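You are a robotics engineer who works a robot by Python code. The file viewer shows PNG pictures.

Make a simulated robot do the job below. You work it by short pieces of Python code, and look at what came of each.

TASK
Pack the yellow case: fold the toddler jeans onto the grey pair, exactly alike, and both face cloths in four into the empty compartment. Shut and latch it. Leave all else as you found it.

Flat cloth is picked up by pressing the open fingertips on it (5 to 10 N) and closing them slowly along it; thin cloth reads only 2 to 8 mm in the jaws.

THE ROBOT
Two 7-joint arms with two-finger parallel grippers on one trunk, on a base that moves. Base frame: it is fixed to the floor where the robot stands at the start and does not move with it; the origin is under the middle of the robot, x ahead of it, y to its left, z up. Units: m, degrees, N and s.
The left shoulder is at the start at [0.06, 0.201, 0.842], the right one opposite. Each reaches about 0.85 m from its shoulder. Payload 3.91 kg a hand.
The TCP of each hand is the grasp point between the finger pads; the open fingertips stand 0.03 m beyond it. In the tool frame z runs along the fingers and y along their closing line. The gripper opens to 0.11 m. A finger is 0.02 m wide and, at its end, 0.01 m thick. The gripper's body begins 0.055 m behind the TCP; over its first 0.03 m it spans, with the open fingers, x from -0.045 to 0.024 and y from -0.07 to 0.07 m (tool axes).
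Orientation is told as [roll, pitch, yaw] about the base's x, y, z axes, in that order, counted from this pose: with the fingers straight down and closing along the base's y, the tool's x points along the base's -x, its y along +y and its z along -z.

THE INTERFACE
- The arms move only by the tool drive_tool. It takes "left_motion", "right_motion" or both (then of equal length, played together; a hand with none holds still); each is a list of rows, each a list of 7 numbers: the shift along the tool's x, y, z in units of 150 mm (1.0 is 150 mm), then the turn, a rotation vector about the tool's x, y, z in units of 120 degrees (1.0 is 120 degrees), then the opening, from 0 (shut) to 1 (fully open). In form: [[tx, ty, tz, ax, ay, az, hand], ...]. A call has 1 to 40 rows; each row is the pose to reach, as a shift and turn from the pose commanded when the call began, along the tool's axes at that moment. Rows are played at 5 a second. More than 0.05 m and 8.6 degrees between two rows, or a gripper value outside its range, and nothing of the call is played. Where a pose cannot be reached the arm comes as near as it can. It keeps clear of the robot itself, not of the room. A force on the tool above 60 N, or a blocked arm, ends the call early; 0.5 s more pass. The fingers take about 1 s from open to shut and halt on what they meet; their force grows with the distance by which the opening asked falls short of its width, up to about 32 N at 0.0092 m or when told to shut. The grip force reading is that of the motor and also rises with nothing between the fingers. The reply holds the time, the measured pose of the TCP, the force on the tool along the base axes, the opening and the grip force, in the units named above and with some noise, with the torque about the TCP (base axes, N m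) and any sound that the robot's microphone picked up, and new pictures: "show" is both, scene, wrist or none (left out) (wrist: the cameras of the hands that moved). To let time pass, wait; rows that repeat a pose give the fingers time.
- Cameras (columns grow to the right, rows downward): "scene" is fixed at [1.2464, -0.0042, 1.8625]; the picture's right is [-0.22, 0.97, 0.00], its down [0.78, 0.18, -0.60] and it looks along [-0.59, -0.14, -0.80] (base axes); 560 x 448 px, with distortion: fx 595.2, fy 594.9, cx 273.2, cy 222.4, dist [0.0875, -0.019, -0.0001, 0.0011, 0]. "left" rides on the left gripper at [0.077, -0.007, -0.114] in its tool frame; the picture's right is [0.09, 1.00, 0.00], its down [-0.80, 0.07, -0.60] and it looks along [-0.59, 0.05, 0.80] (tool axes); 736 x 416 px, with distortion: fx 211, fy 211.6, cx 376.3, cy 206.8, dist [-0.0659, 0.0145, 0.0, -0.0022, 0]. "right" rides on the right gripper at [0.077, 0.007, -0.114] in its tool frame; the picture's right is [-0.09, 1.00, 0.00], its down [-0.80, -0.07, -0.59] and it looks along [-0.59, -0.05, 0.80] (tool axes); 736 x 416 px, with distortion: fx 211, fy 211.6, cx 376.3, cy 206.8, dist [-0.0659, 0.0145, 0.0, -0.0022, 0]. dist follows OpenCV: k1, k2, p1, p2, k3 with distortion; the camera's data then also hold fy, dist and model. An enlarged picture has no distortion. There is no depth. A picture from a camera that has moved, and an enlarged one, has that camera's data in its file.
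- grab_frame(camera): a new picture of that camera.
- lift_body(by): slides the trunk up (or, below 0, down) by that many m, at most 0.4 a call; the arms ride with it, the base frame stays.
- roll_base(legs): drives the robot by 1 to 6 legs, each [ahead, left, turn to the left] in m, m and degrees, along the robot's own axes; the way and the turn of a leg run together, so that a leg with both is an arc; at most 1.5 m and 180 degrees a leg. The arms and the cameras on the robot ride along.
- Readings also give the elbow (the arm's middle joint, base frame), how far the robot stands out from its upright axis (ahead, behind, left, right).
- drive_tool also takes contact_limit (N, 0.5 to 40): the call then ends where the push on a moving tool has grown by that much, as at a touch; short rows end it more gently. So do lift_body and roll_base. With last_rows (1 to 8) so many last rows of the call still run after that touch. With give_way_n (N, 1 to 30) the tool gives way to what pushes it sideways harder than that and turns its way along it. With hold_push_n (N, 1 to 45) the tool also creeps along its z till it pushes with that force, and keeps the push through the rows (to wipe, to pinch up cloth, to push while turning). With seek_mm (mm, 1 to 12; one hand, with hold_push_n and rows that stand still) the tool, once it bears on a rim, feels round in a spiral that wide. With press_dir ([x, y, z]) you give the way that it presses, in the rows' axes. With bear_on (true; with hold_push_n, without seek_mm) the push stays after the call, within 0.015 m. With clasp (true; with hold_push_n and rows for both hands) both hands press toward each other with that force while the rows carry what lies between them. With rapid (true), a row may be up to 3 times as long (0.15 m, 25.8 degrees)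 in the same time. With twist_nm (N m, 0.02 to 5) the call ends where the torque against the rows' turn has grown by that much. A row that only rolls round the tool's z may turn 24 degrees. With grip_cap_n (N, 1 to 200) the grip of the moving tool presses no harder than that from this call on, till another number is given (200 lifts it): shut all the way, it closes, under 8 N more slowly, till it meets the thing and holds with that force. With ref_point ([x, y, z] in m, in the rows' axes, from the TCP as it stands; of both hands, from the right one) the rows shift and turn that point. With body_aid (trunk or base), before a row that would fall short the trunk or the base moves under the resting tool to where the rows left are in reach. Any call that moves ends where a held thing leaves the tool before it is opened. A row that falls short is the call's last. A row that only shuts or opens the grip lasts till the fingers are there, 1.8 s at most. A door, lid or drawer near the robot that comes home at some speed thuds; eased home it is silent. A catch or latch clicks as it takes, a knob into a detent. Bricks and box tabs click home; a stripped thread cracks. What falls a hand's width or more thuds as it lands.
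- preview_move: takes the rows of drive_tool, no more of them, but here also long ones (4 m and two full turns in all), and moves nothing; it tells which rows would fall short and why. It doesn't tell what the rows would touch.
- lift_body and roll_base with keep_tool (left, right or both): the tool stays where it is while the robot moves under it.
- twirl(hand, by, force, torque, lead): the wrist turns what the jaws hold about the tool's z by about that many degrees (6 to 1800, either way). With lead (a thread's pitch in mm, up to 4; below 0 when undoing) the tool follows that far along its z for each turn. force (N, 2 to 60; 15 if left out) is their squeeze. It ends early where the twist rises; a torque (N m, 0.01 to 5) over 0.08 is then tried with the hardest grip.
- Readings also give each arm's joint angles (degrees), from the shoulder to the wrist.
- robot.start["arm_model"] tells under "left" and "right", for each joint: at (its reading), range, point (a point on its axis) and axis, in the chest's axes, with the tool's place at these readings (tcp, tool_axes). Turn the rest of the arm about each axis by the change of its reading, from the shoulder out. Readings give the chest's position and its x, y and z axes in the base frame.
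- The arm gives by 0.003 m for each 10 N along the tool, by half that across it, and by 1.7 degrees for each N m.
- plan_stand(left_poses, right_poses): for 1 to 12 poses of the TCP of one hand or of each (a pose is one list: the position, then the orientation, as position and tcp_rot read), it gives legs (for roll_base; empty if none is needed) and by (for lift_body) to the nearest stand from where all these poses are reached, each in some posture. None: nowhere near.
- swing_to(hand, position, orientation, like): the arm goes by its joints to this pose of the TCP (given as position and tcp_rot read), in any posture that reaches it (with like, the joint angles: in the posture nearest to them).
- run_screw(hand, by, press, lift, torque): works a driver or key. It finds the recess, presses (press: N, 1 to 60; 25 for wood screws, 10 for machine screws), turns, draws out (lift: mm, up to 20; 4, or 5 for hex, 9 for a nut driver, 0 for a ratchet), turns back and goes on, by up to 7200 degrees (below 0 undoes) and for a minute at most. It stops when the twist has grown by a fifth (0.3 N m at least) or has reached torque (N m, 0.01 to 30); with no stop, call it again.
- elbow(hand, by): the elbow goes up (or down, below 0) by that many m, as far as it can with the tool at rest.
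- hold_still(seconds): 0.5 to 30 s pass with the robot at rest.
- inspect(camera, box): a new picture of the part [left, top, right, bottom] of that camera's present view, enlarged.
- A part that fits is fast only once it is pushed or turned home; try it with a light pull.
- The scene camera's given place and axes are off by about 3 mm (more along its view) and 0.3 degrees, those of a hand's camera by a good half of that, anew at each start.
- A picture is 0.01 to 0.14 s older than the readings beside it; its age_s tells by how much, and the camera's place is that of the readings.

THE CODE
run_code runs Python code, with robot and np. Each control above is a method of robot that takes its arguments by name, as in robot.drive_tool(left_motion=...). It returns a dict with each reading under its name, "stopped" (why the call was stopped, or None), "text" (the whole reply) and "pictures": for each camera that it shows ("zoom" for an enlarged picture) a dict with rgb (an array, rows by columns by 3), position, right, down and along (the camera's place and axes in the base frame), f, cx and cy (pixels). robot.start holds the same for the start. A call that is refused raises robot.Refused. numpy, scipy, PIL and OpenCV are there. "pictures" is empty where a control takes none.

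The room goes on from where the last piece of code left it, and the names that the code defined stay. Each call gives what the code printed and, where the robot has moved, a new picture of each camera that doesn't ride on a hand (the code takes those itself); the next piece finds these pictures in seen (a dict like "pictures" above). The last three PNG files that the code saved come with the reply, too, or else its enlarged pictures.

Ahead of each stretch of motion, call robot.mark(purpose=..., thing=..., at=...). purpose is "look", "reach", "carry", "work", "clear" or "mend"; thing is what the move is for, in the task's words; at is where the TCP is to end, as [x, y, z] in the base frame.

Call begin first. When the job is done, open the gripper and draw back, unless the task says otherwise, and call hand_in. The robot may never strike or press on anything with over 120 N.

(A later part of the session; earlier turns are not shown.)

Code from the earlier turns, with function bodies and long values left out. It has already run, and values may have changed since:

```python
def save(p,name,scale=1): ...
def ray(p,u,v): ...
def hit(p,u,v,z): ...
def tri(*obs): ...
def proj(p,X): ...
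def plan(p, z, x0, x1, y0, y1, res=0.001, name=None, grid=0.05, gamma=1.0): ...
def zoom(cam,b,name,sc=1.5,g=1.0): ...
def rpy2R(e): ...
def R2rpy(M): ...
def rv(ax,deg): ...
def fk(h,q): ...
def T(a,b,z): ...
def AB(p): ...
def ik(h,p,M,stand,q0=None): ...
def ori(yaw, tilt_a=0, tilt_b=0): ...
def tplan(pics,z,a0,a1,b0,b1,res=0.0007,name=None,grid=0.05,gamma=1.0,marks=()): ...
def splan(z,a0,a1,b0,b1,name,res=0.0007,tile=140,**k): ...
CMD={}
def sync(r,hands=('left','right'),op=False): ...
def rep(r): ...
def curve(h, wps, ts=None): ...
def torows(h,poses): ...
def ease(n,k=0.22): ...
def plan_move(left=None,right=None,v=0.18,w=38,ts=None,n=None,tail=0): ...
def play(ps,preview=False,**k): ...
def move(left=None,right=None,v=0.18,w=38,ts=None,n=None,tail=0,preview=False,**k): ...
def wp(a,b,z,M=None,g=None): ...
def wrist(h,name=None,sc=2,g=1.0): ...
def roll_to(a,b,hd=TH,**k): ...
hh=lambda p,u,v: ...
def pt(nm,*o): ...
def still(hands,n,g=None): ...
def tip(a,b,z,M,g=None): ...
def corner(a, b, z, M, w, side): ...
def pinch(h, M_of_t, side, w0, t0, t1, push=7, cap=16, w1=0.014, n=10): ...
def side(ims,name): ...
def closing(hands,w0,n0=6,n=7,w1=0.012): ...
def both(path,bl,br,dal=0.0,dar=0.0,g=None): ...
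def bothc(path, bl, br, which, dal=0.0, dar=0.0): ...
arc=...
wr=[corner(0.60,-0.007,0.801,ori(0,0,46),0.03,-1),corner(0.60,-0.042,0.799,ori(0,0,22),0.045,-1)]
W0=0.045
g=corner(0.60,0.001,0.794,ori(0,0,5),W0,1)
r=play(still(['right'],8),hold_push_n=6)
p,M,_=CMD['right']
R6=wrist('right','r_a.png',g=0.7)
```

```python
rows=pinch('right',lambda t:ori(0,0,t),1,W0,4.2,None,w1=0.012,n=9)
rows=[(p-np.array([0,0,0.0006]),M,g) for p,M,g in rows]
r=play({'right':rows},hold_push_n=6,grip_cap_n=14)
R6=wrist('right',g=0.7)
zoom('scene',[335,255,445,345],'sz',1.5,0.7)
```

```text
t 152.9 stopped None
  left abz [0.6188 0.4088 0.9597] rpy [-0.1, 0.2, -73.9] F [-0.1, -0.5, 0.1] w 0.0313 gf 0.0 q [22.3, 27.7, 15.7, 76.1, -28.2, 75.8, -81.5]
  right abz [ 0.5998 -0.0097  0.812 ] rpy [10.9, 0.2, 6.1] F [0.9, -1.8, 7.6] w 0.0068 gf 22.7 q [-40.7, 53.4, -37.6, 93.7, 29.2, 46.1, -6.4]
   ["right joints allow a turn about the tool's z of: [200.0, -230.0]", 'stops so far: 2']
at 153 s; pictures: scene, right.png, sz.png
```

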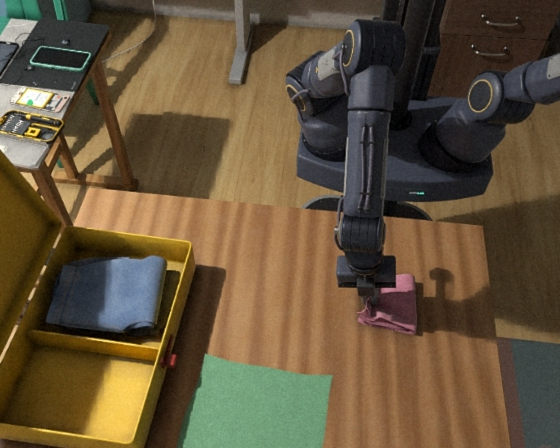

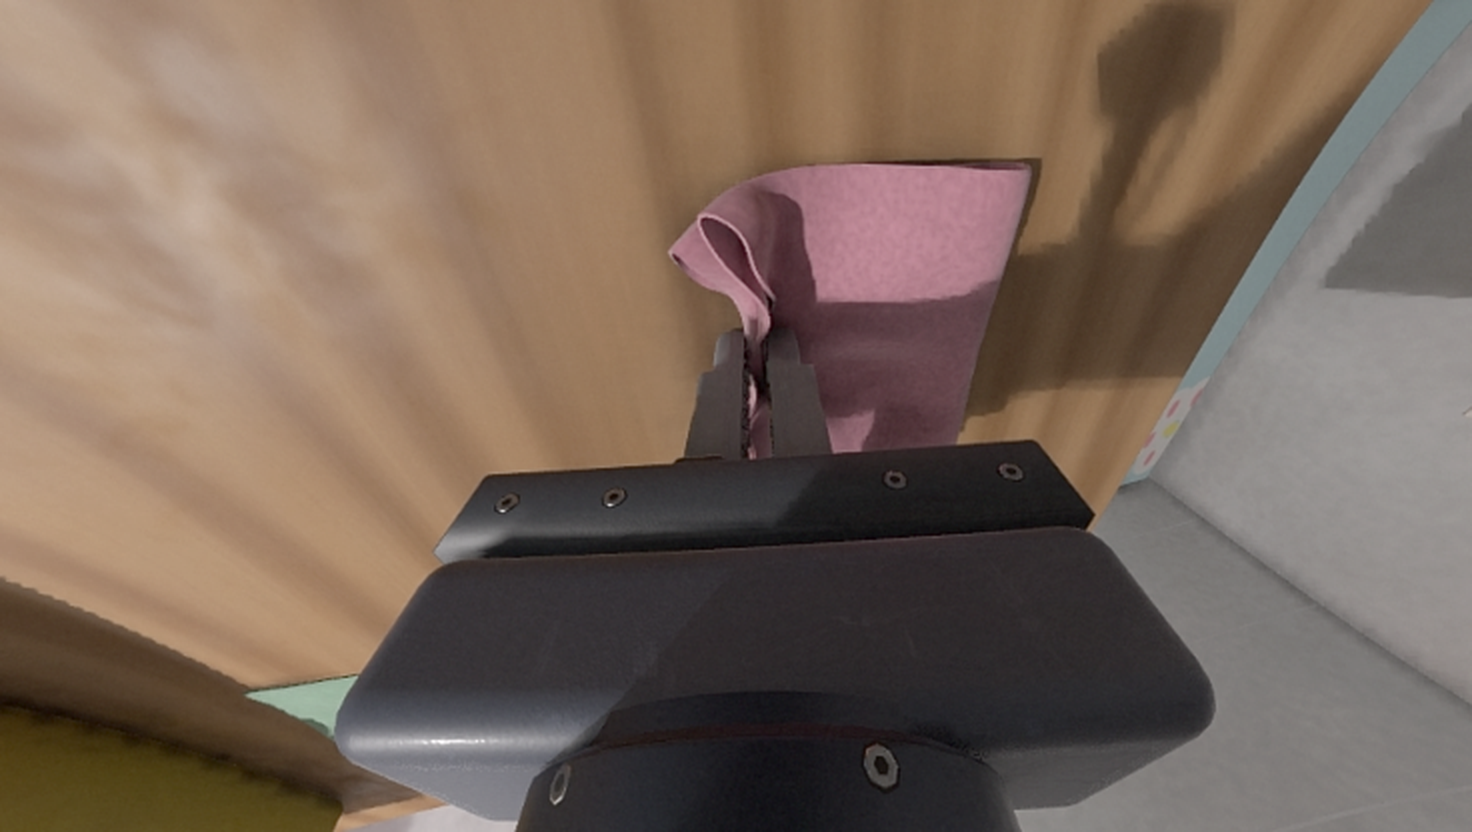

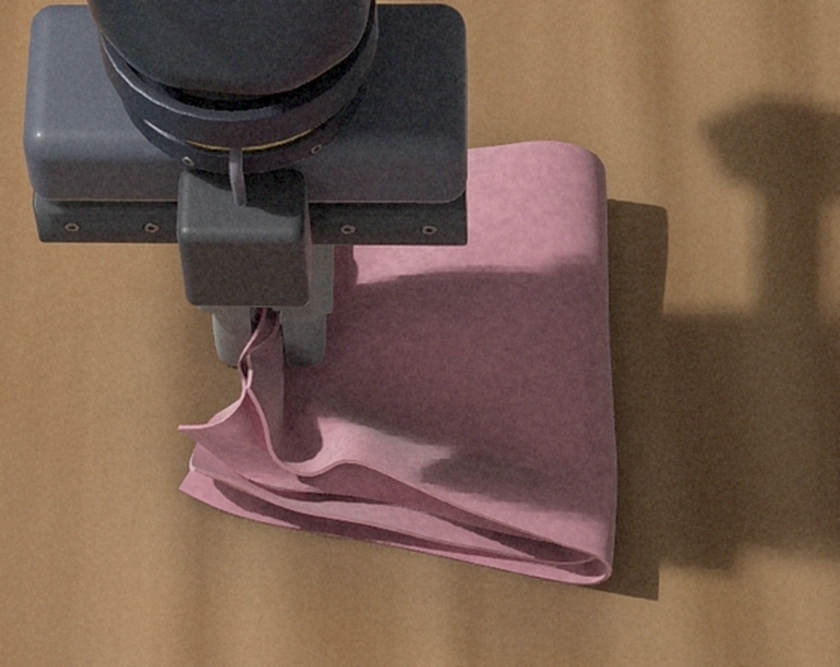

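```python
CMD['right']=(CMD['right'][0]-np.array([0,0,0.0015]),CMD['right'][1],0.0)
robot.mark(purpose='carry',thing='pink face cloth',at=T(0.855,-0.54,0.83).tolist())
r=move(right=[tip(0.602,0.01,0.84,ori(0,0,12)),tip(0.64,0.02,0.94,ori(0,5,6))],v=0.14)
r=roll_to(0.104,-0.195)
wr=[tip(0.75,-0.33,0.985,ori(0,18,4)),tip(0.862,-0.475,0.97,ori(0,27,4))]
lay=[tip(0.862,-0.475,0.88,ori(0,23,8)),tip(0.862,-0.52,0.84,ori(0,22,15)),tip(0.862,-0.56,0.80,ori(0,22,15))]
pv=move(right=wr+lay,preview=True,n=30)
R6=wrist('right',g=0.7)
```

```text
t 155.1 stopped None
  left abz [0.619  0.4088 0.9595] rpy [-0.1, 0.2, -73.9] F [-0.3, -0.4, 0.0] w 0.0313 gf 0.1 q [22.2, 27.6, 15.7, 76.1, -28.2, 75.8, -81.5]
  right abz [0.6363 0.018  0.9696] rpy [5.7, -5.2, 5.9] F [0.5, 0.4, -0.1] w 0.0065 gf 23.0 q [-52.5, 47.5, -47.0, 76.3, 19.0, 67.1, 8.2]
   ["right joints allow a turn about the tool's z of: [190.0, -210.0]", 'stops so far: 2']
t 156.9 stopped None
  left abz [0.6132 0.1801 0.9591] rpy [-0.1, 0.2, -73.6] F [-0.6, -0.1, 0.5] w 0.0313 gf 0.1 q [22.3, 27.6, 15.7, 76.1, -28.2, 75.8, -81.5]
  right abz [ 0.6325 -0.2109  0.969 ] rpy [5.7, -5.2, 6.1] F [0.7, 0.7, -0.1] w 0.0065 gf 22.2 q [-52.4, 47.5, -46.9, 76.3, 19.0, 67.0, 8.1]
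   ['stops so far: 2']
[0.1214, -0.1826, 6.1] [ 0.102  -0.1941  0.    ] [0.1266, -0.1802, 0.9812]
preview 30 rows: every row is in reach
at 157 s; pictures: scene, right.png
```

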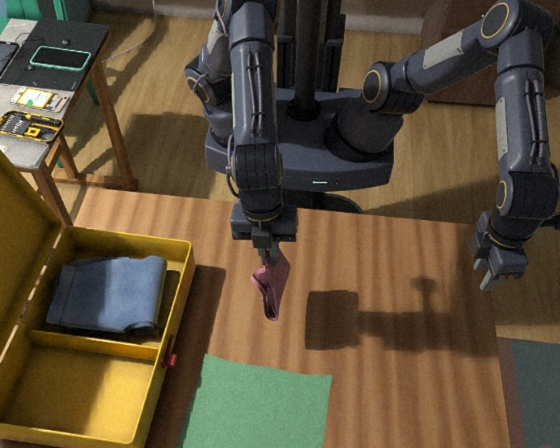

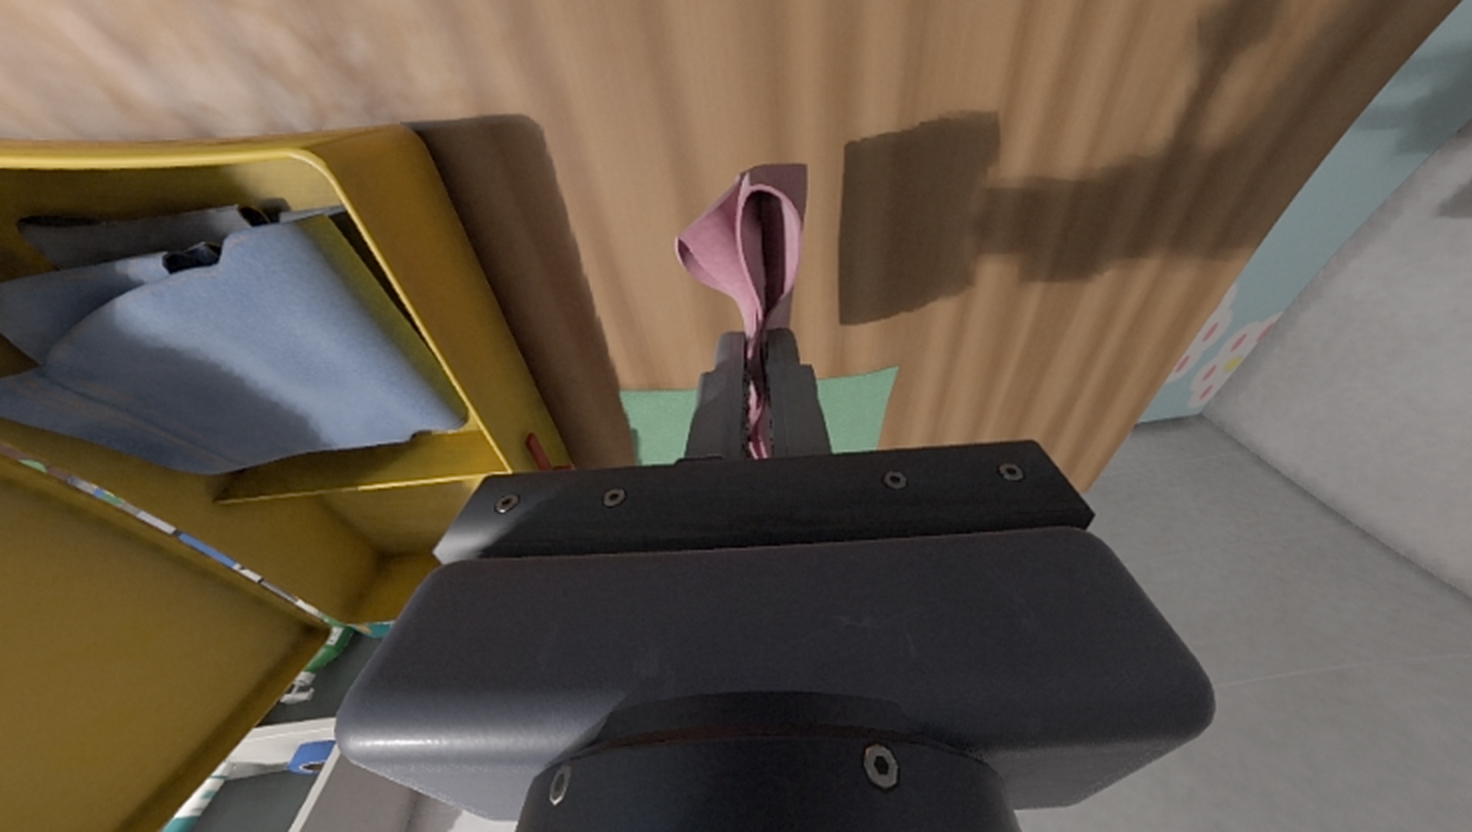

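```python
wr=[tip(0.72,-0.30,0.995,ori(0,14,4)),tip(0.81,-0.43,1.0,ori(0,23,4)),tip(0.858,-0.478,0.955,ori(0,26,5)),tip(0.858,-0.48,0.895,ori(0,22,7))]
pv=move(right=wr,preview=True,v=0.15)
if 'every row' in pv['text']:
    r=move(right=wr,v=0.15)
    R6=wrist('right',g=0.7)
    S6=zoom('scene',[0,290,190,448],'sz',1.8,0.6)
```

```text
preview 21 rows: every row is in reach
t 163.3 stopped None
  left abz [0.6132 0.1787 0.9597] rpy [-0.1, 0.2, -73.6] F [-0.2, 0.0, 0.4] w 0.0313 gf 0.0 q [22.3, 27.5, 15.7, 76.2, -28.2, 75.8, -81.5]
  right abz [ 0.8474 -0.4848  0.922 ] rpy [6.9, -22.3, 6.0] F [1.6, 0.4, -0.9] w 0.0065 gf 22.1 q [-3.3, 62.6, -37.5, 31.6, 26.8, 66.5, -19.3]
   ["right joints allow a turn about the tool's z of: [190.0, -160.0]", 'stops so far: 2']
at 163 s; pictures: scene, right.png, sz.png
```

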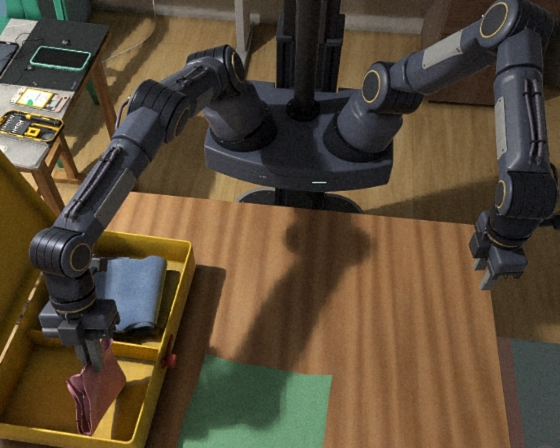

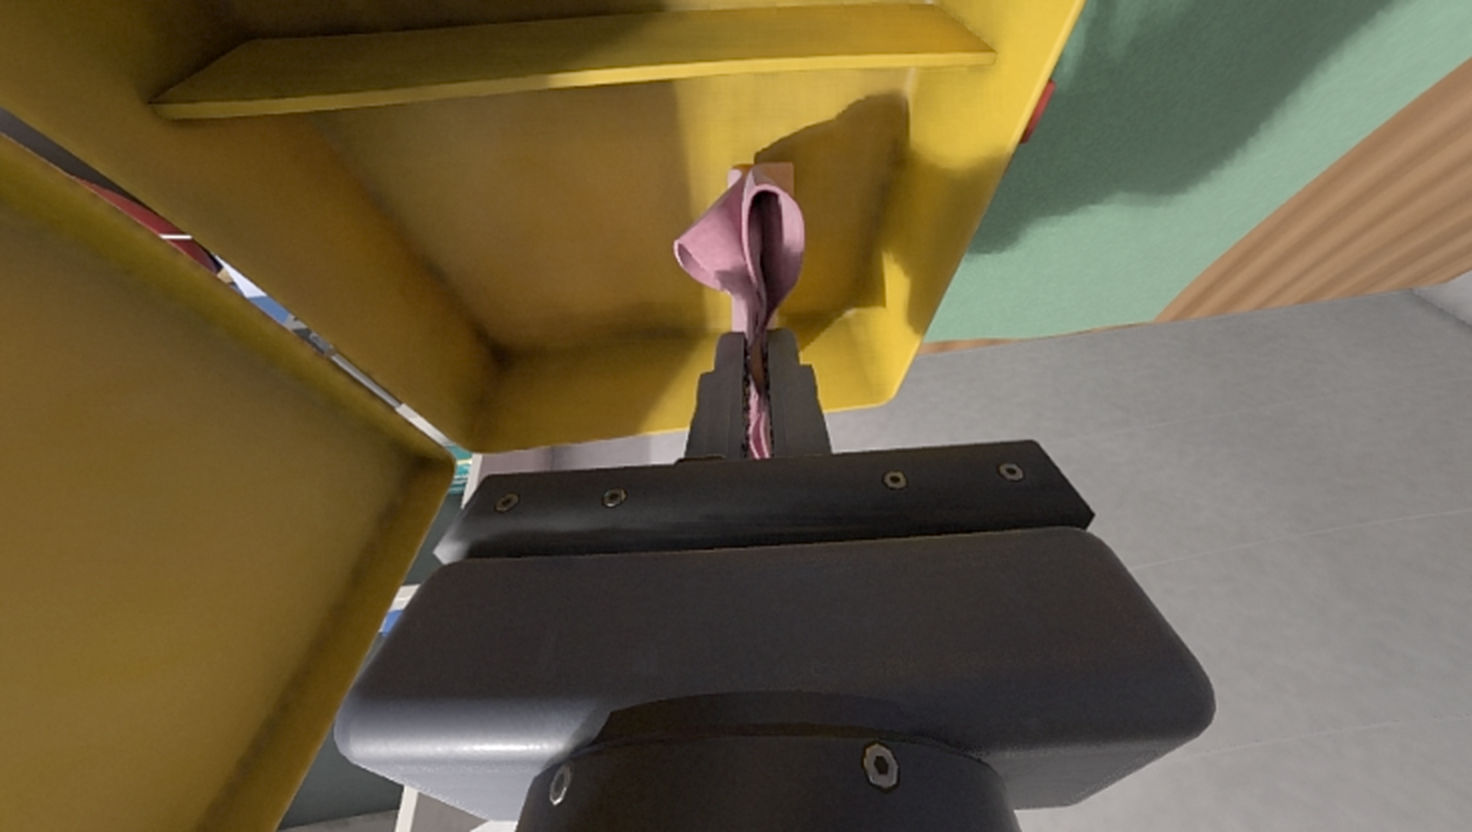

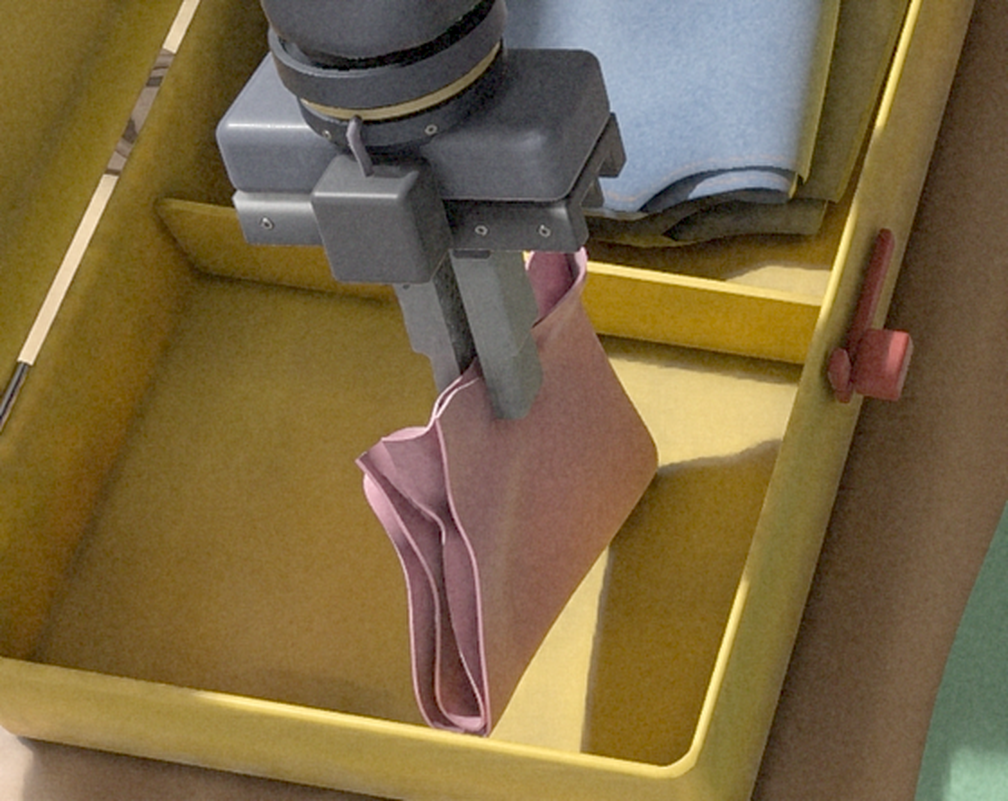

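```python
lay=[tip(0.858,-0.503,0.868,ori(4,22,9)),tip(0.861,-0.54,0.828,ori(11,23,12)),tip(0.864,-0.562,0.799,ori(16,24,13))]
pv=move(right=lay,preview=True,v=0.07)
if 'every row' in pv['text']:
    r=move(right=lay,v=0.07)
    R6=wrist('right',g=0.7)
    S6=zoom('scene',[0,290,190,448],'sz',1.8,0.6)
```

```text
preview 12 rows: every row is in reach
t 166.2 stopped None
  left abz [0.6131 0.1785 0.9598] rpy [-0.1, 0.2, -73.6] F [-0.5, -0.2, 0.4] w 0.0313 gf 0.1 q [22.3, 27.5, 15.7, 76.2, -28.2, 75.8, -81.5]
  right abz [ 0.8527 -0.5701  0.8253] rpy [5.6, -26.5, 23.4] F [0.9, 1.8, 0.8] w 0.0065 gf 22.1 q [14.7, 73.7, -27.8, 16.5, 30.7, 67.8, -45.8]
   ["right joints allow a turn about the tool's z of: [220.0, -130.0]", 'stops so far: 2']
at 166 s; pictures: scene, right.png, sz.png
```

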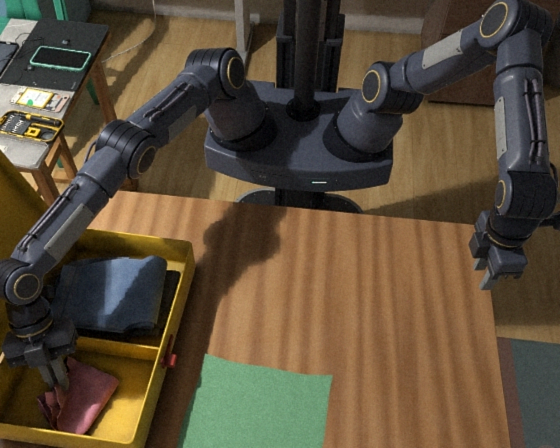

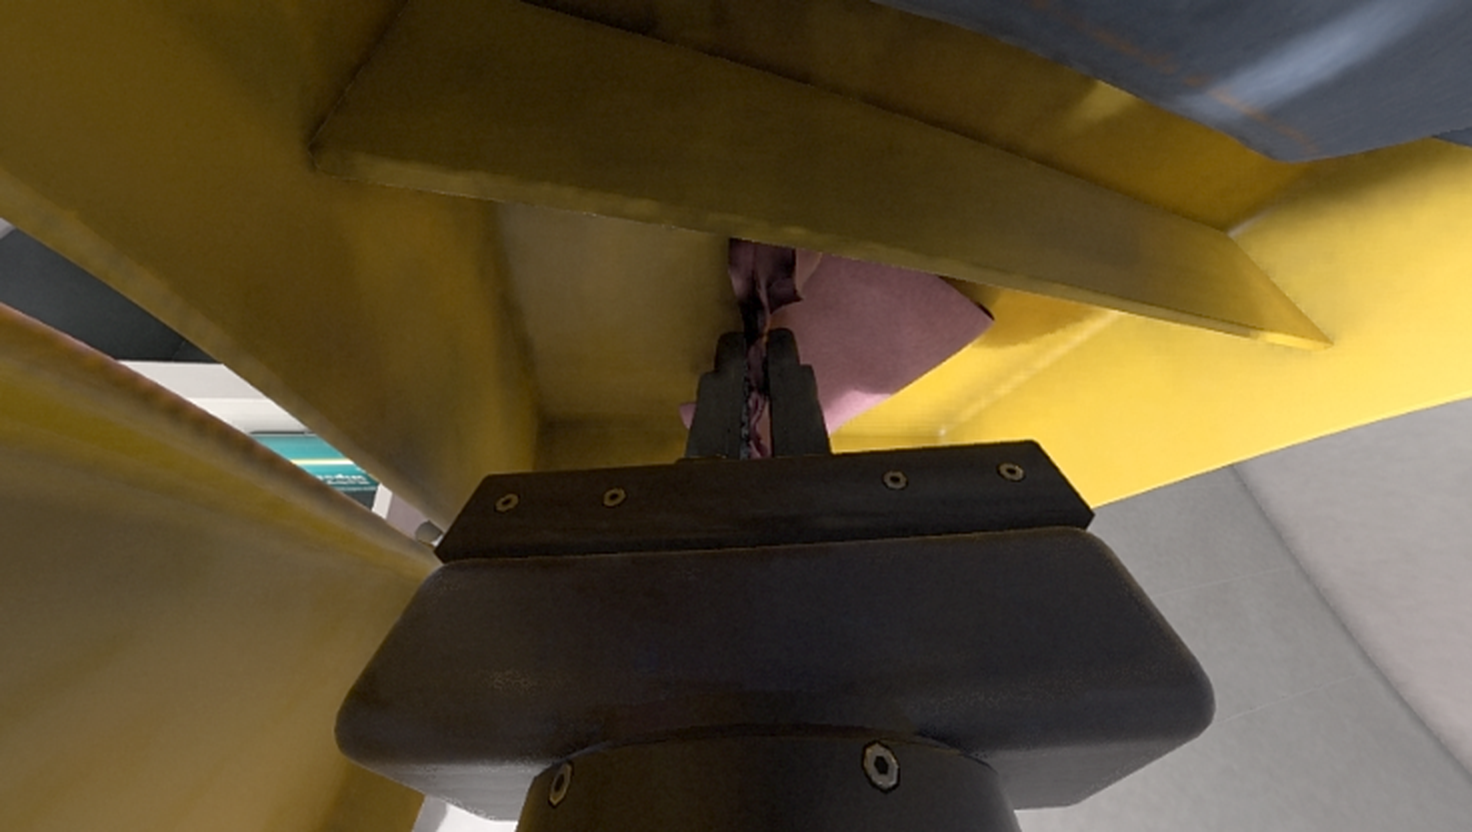

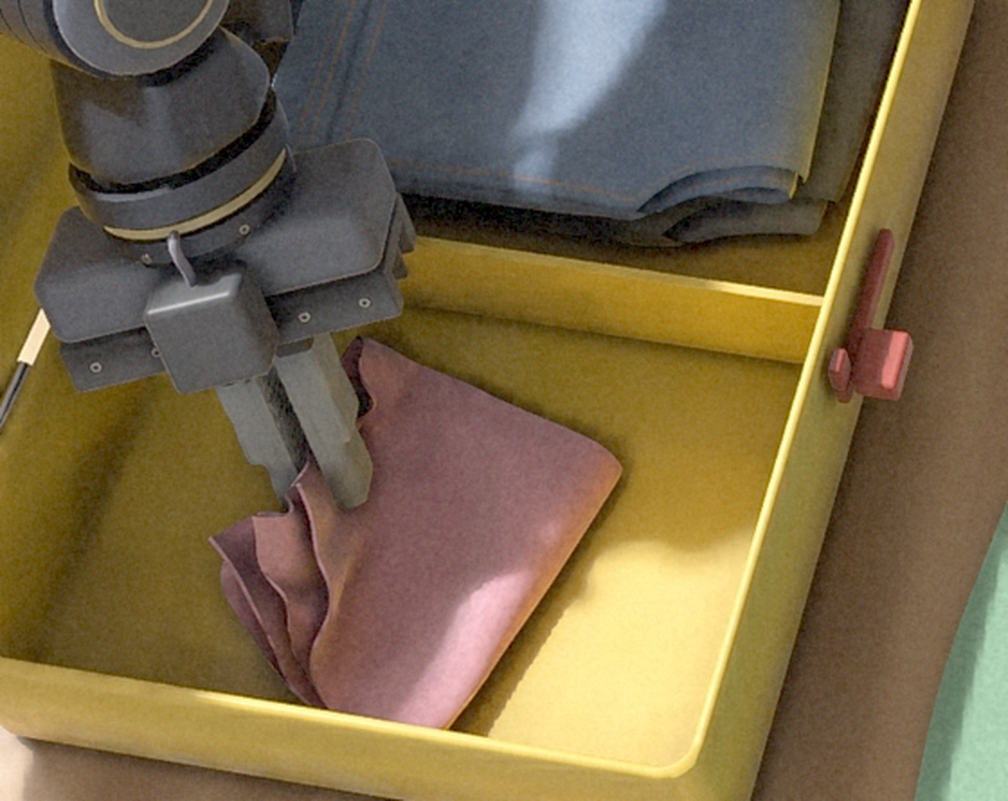

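```python
w1=[tip(0.874,-0.565,0.805,ori(20,27,12))]
w2=[corner(0.874,-0.562,0.808,ori(18,27,7),0.045,1)]
pv=move(right=w1+w2,preview=True,n=6)
if 'every row' in pv['text']:
    r=move(right=w1,n=3)
    robot.mark(purpose='clear',thing='pink face cloth',at=w2[0][0].tolist())
    r=move(right=w2,n=5,tail=1)
    R6=wrist('right',g=0.6)
    S6=zoom('scene',[0,320,160,448],'sz',1.8,0.6)
```

```text
preview 6 rows: every row is in reach
t 168.0 stopped None
  left abz [0.6132 0.1785 0.9598] rpy [-0.1, 0.2, -73.6] F [-0.2, -0.1, 0.3] w 0.0313 gf 0.0 q [22.3, 27.5, 15.7, 76.2, -28.2, 75.8, -81.5]
  right abz [ 0.8608 -0.5709  0.8303] rpy [1.5, -29.5, 28.3] F [1.4, 1.1, -0.9] w 0.0065 gf 21.8 q [13.9, 72.1, -27.0, 19.9, 30.8, 63.1, -51.4]
   ["right joints allow a turn about the tool's z of: [220.0, -120.0]", 'stops so far: 2']
t 169.6 stopped None
  left abz [0.6133 0.1784 0.9598] rpy [-0.1, 0.2, -73.6] F [-0.2, -0.2, 0.2] w 0.0313 gf 0.0 q [22.3, 27.5, 15.7, 76.2, -28.2, 75.8, -81.5]
  right abz [ 0.8686 -0.5869  0.8342] rpy [-2.2, -27.7, 26.0] F [1.5, 1.3, -0.3] w 0.0452 gf 0.1 q [14.6, 74.9, -30.0, 12.9, 28.1, 64.5, -45.0]
   ["right joints allow a turn about the tool's z of: [220.0, -130.0]", 'stops so far: 2']
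at 170 s; pictures: scene, right.png, sz.png
```

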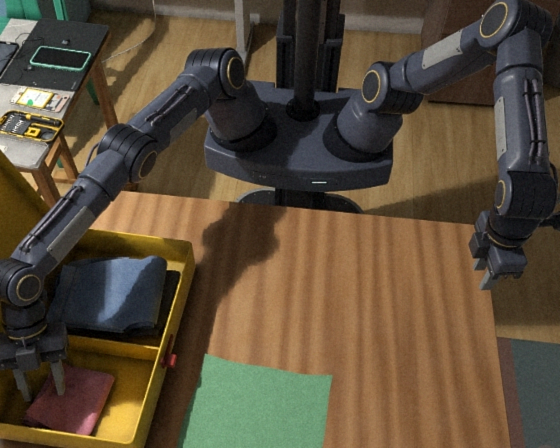

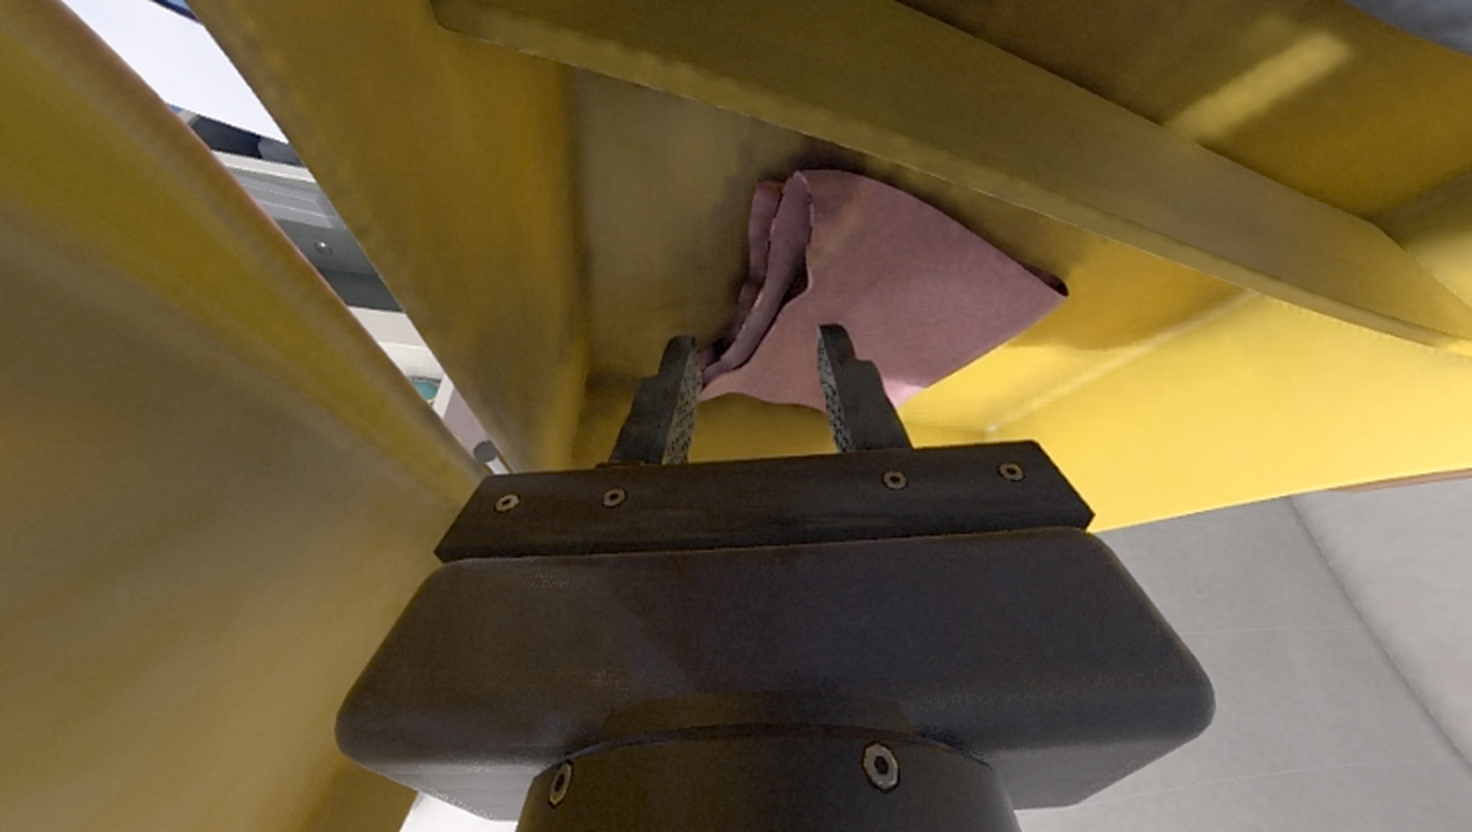

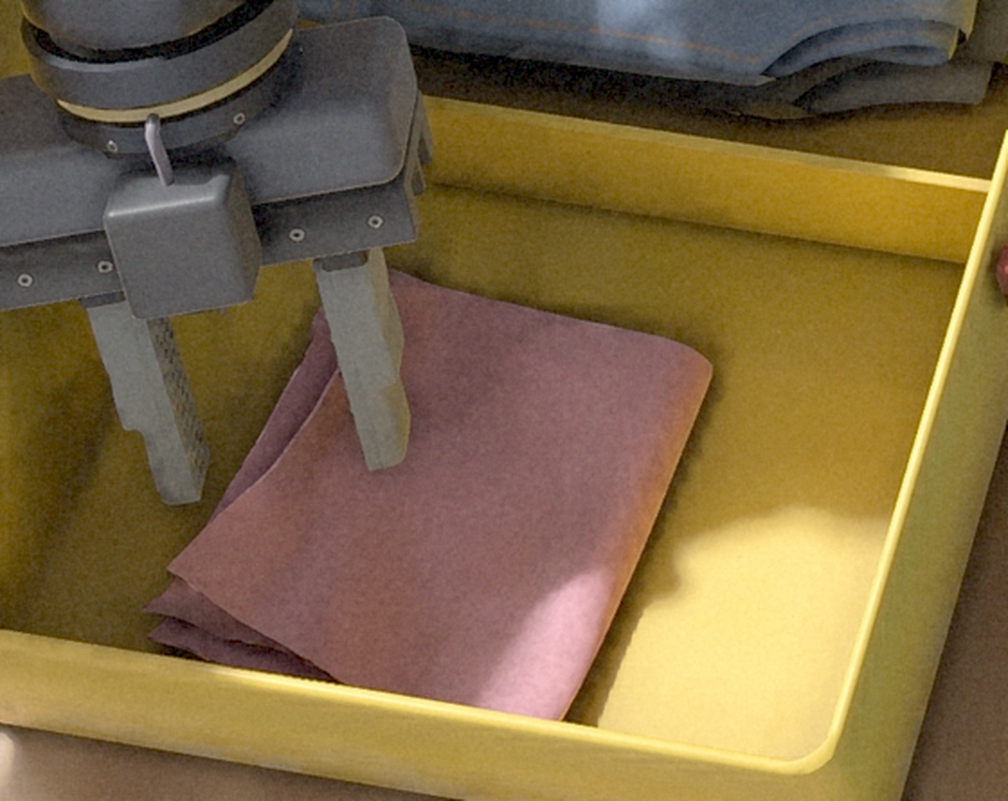

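```python
WC=0.032
robot.mark(purpose='clear',thing='pink face cloth',at=T(0.79,-0.43,0.97).tolist())
wr=[tip(0.862,-0.575,0.86,ori(18,26,5),0.045),tip(0.83,-0.52,0.925,ori(25,20,2),0.04),tip(0.79,-0.43,0.945,ori(45,12,0),WC)]
wl=[wp(0.63,0.14,0.955,ori(-82,1)),wp(0.67,0.06,0.94,ori(-85,2)),wp(0.72,-0.02,0.91,ori(-88,2),WC)]
pv=move(wl,wr,preview=True,v=0.16,ts=[1,2,3])
if 'every row' in pv['text']:
    r=move(wl,wr,v=0.16,ts=[1,2,3])
    R6=wrist('right',g=0.6)
    S6=zoom('scene',[0,320,160,448],'sz',1.8,0.6)
    tplan([S6],0.79,0.76,1.0,-0.68,-0.38,0.0003,'plan.png',gamma=0.6,grid=0.02)
```

```text
preview 12 rows: every row is in reach
t 173.3 stopped None
  left abz [ 0.7199 -0.0197  0.9106] rpy [1.9, 0.2, -82.1] F [-0.3, -0.2, 0.1] w 0.0313 gf 0.0 q [0.2, 50.1, 16.6, 60.2, -34.2, 75.7, -67.7]
  right abz [ 0.7838 -0.4297  0.9741] rpy [-8.6, -8.6, 51.7] F [0.8, 0.9, -0.5] w 0.0309 gf 0.1 q [-17.0, 54.4, -39.9, 43.1, 13.6, 74.7, -53.7]
   ["left joints allow a turn about the tool's z of: [110.0, -280.0]", "right joints allow a turn about the tool's z of: [240.0, -130.0]", 'stops so far: 2']
at 173 s; pictures: scene, right.png, sz.png, plan.png
```

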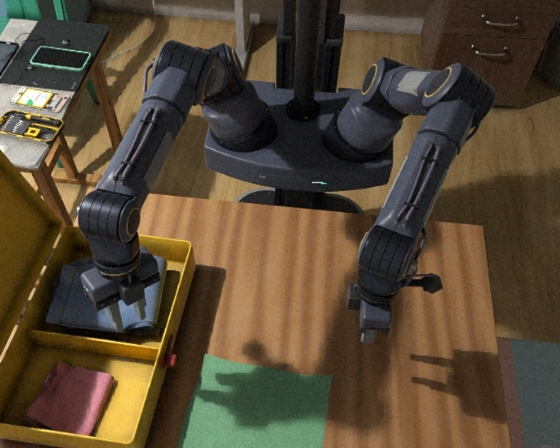

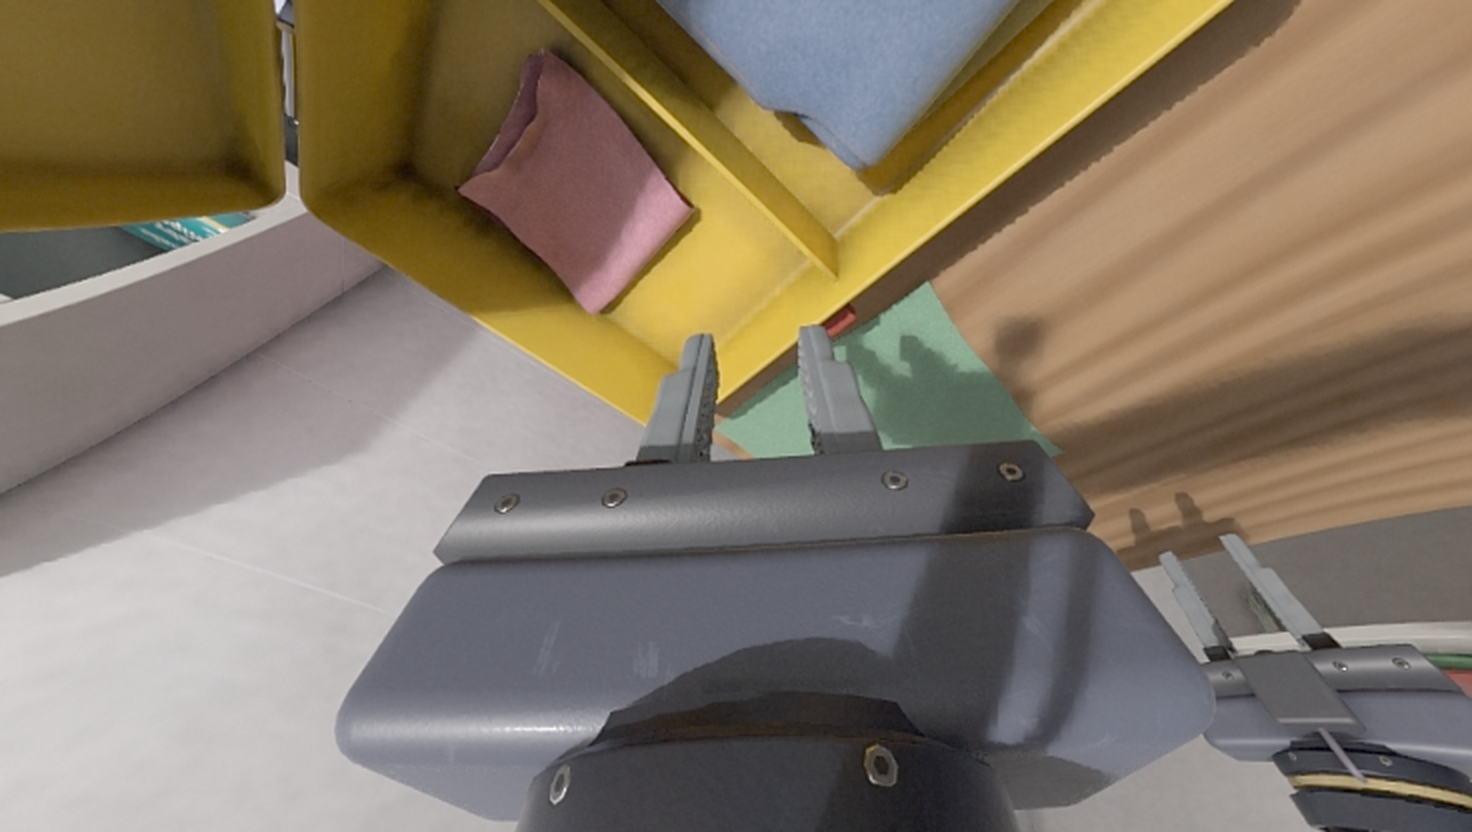

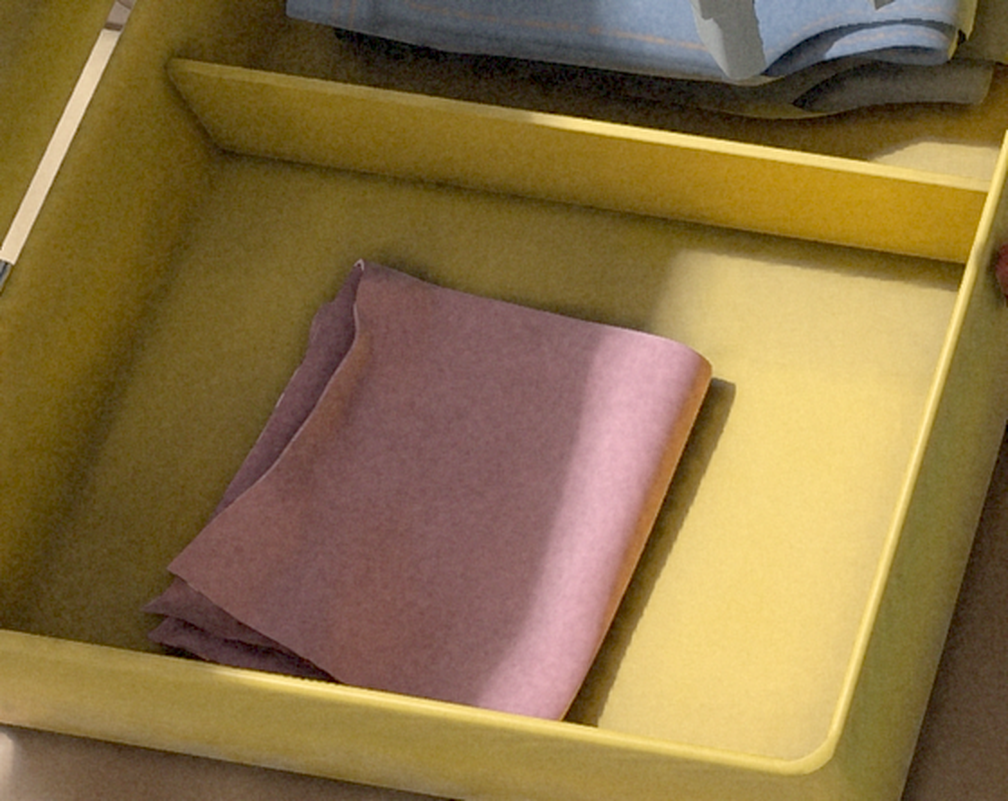

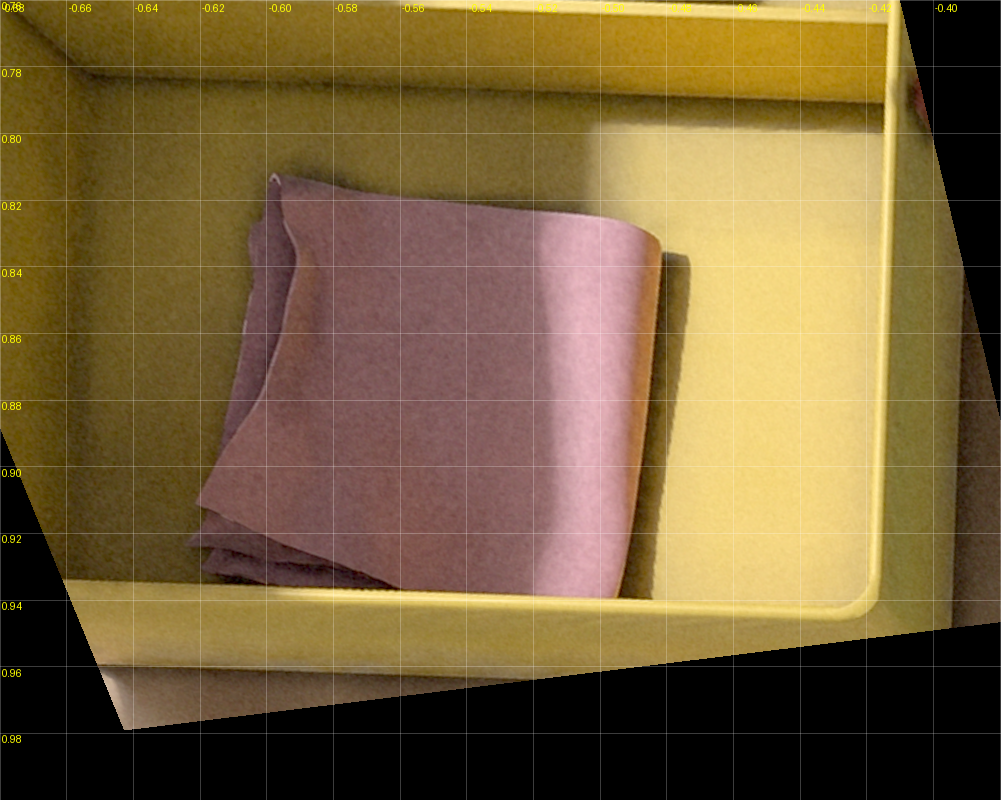

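```python
wl=[wp(0.765,-0.075,0.87,ori(-90,2),WC),tip(0.785,-0.098,0.803,ori(-90,0.8),WC)]
wr=[wp(0.777,-0.315,0.93,ori(80,4),WC),tip(0.776,-0.289,0.803,ori(90,0.8),WC)]
robot.mark(purpose='reach',thing='green face cloth',at=wr[-1][0].tolist())
pv=move(wl+[tip(0.785,-0.098,0.781,ori(-90,0.8))],wr+[tip(0.776,-0.289,0.781,ori(90,0.8))],preview=True,ts=[1,2,2.3])
if 'every row' in pv['text']:
    r=move(wl,wr,v=0.16,ts=[1.1,2])
    R6=wrist('right',g=0.8);L6=wrist('left')
    A=tplan([R6],0.781,0.70,0.86,-0.38,-0.22,0.0003,marks=[(0.760,-0.289),(0.792,-0.289)],grid=0.01)
    B_=tplan([L6],0.781,0.70,0.86,-0.18,-0.02,0.0003,marks=[(0.769,-0.098),(0.801,-0.098)],grid=0.01)
    side([A,B_],'pr.png')
```

```text
preview 14 rows: every row is in reach
t 176.0 stopped None
  left abz [ 0.7847 -0.0982  0.8327] rpy [0.9, 0.2, -84.0] F [-0.2, -0.3, 0.0] w 0.0313 gf 0.1 q [-7.3, 73.8, 15.4, 31.6, -35.2, 80.9, -70.6]
  right abz [ 0.7755 -0.2886  0.832 ] rpy [-0.9, -0.1, 95.8] F [0.3, 0.1, 0.1] w 0.0309 gf 0.0 q [-20.0, 72.4, -30.3, 37.9, 9.2, 74.8, -83.1]
   ["left joints allow a turn about the tool's z of: [100.0, -250.0]", "right joints allow a turn about the tool's z of: [270.0, -100.0]", 'stops so far: 2']
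at 176 s; pictures: scene, right.png, left.png, pr.png
```

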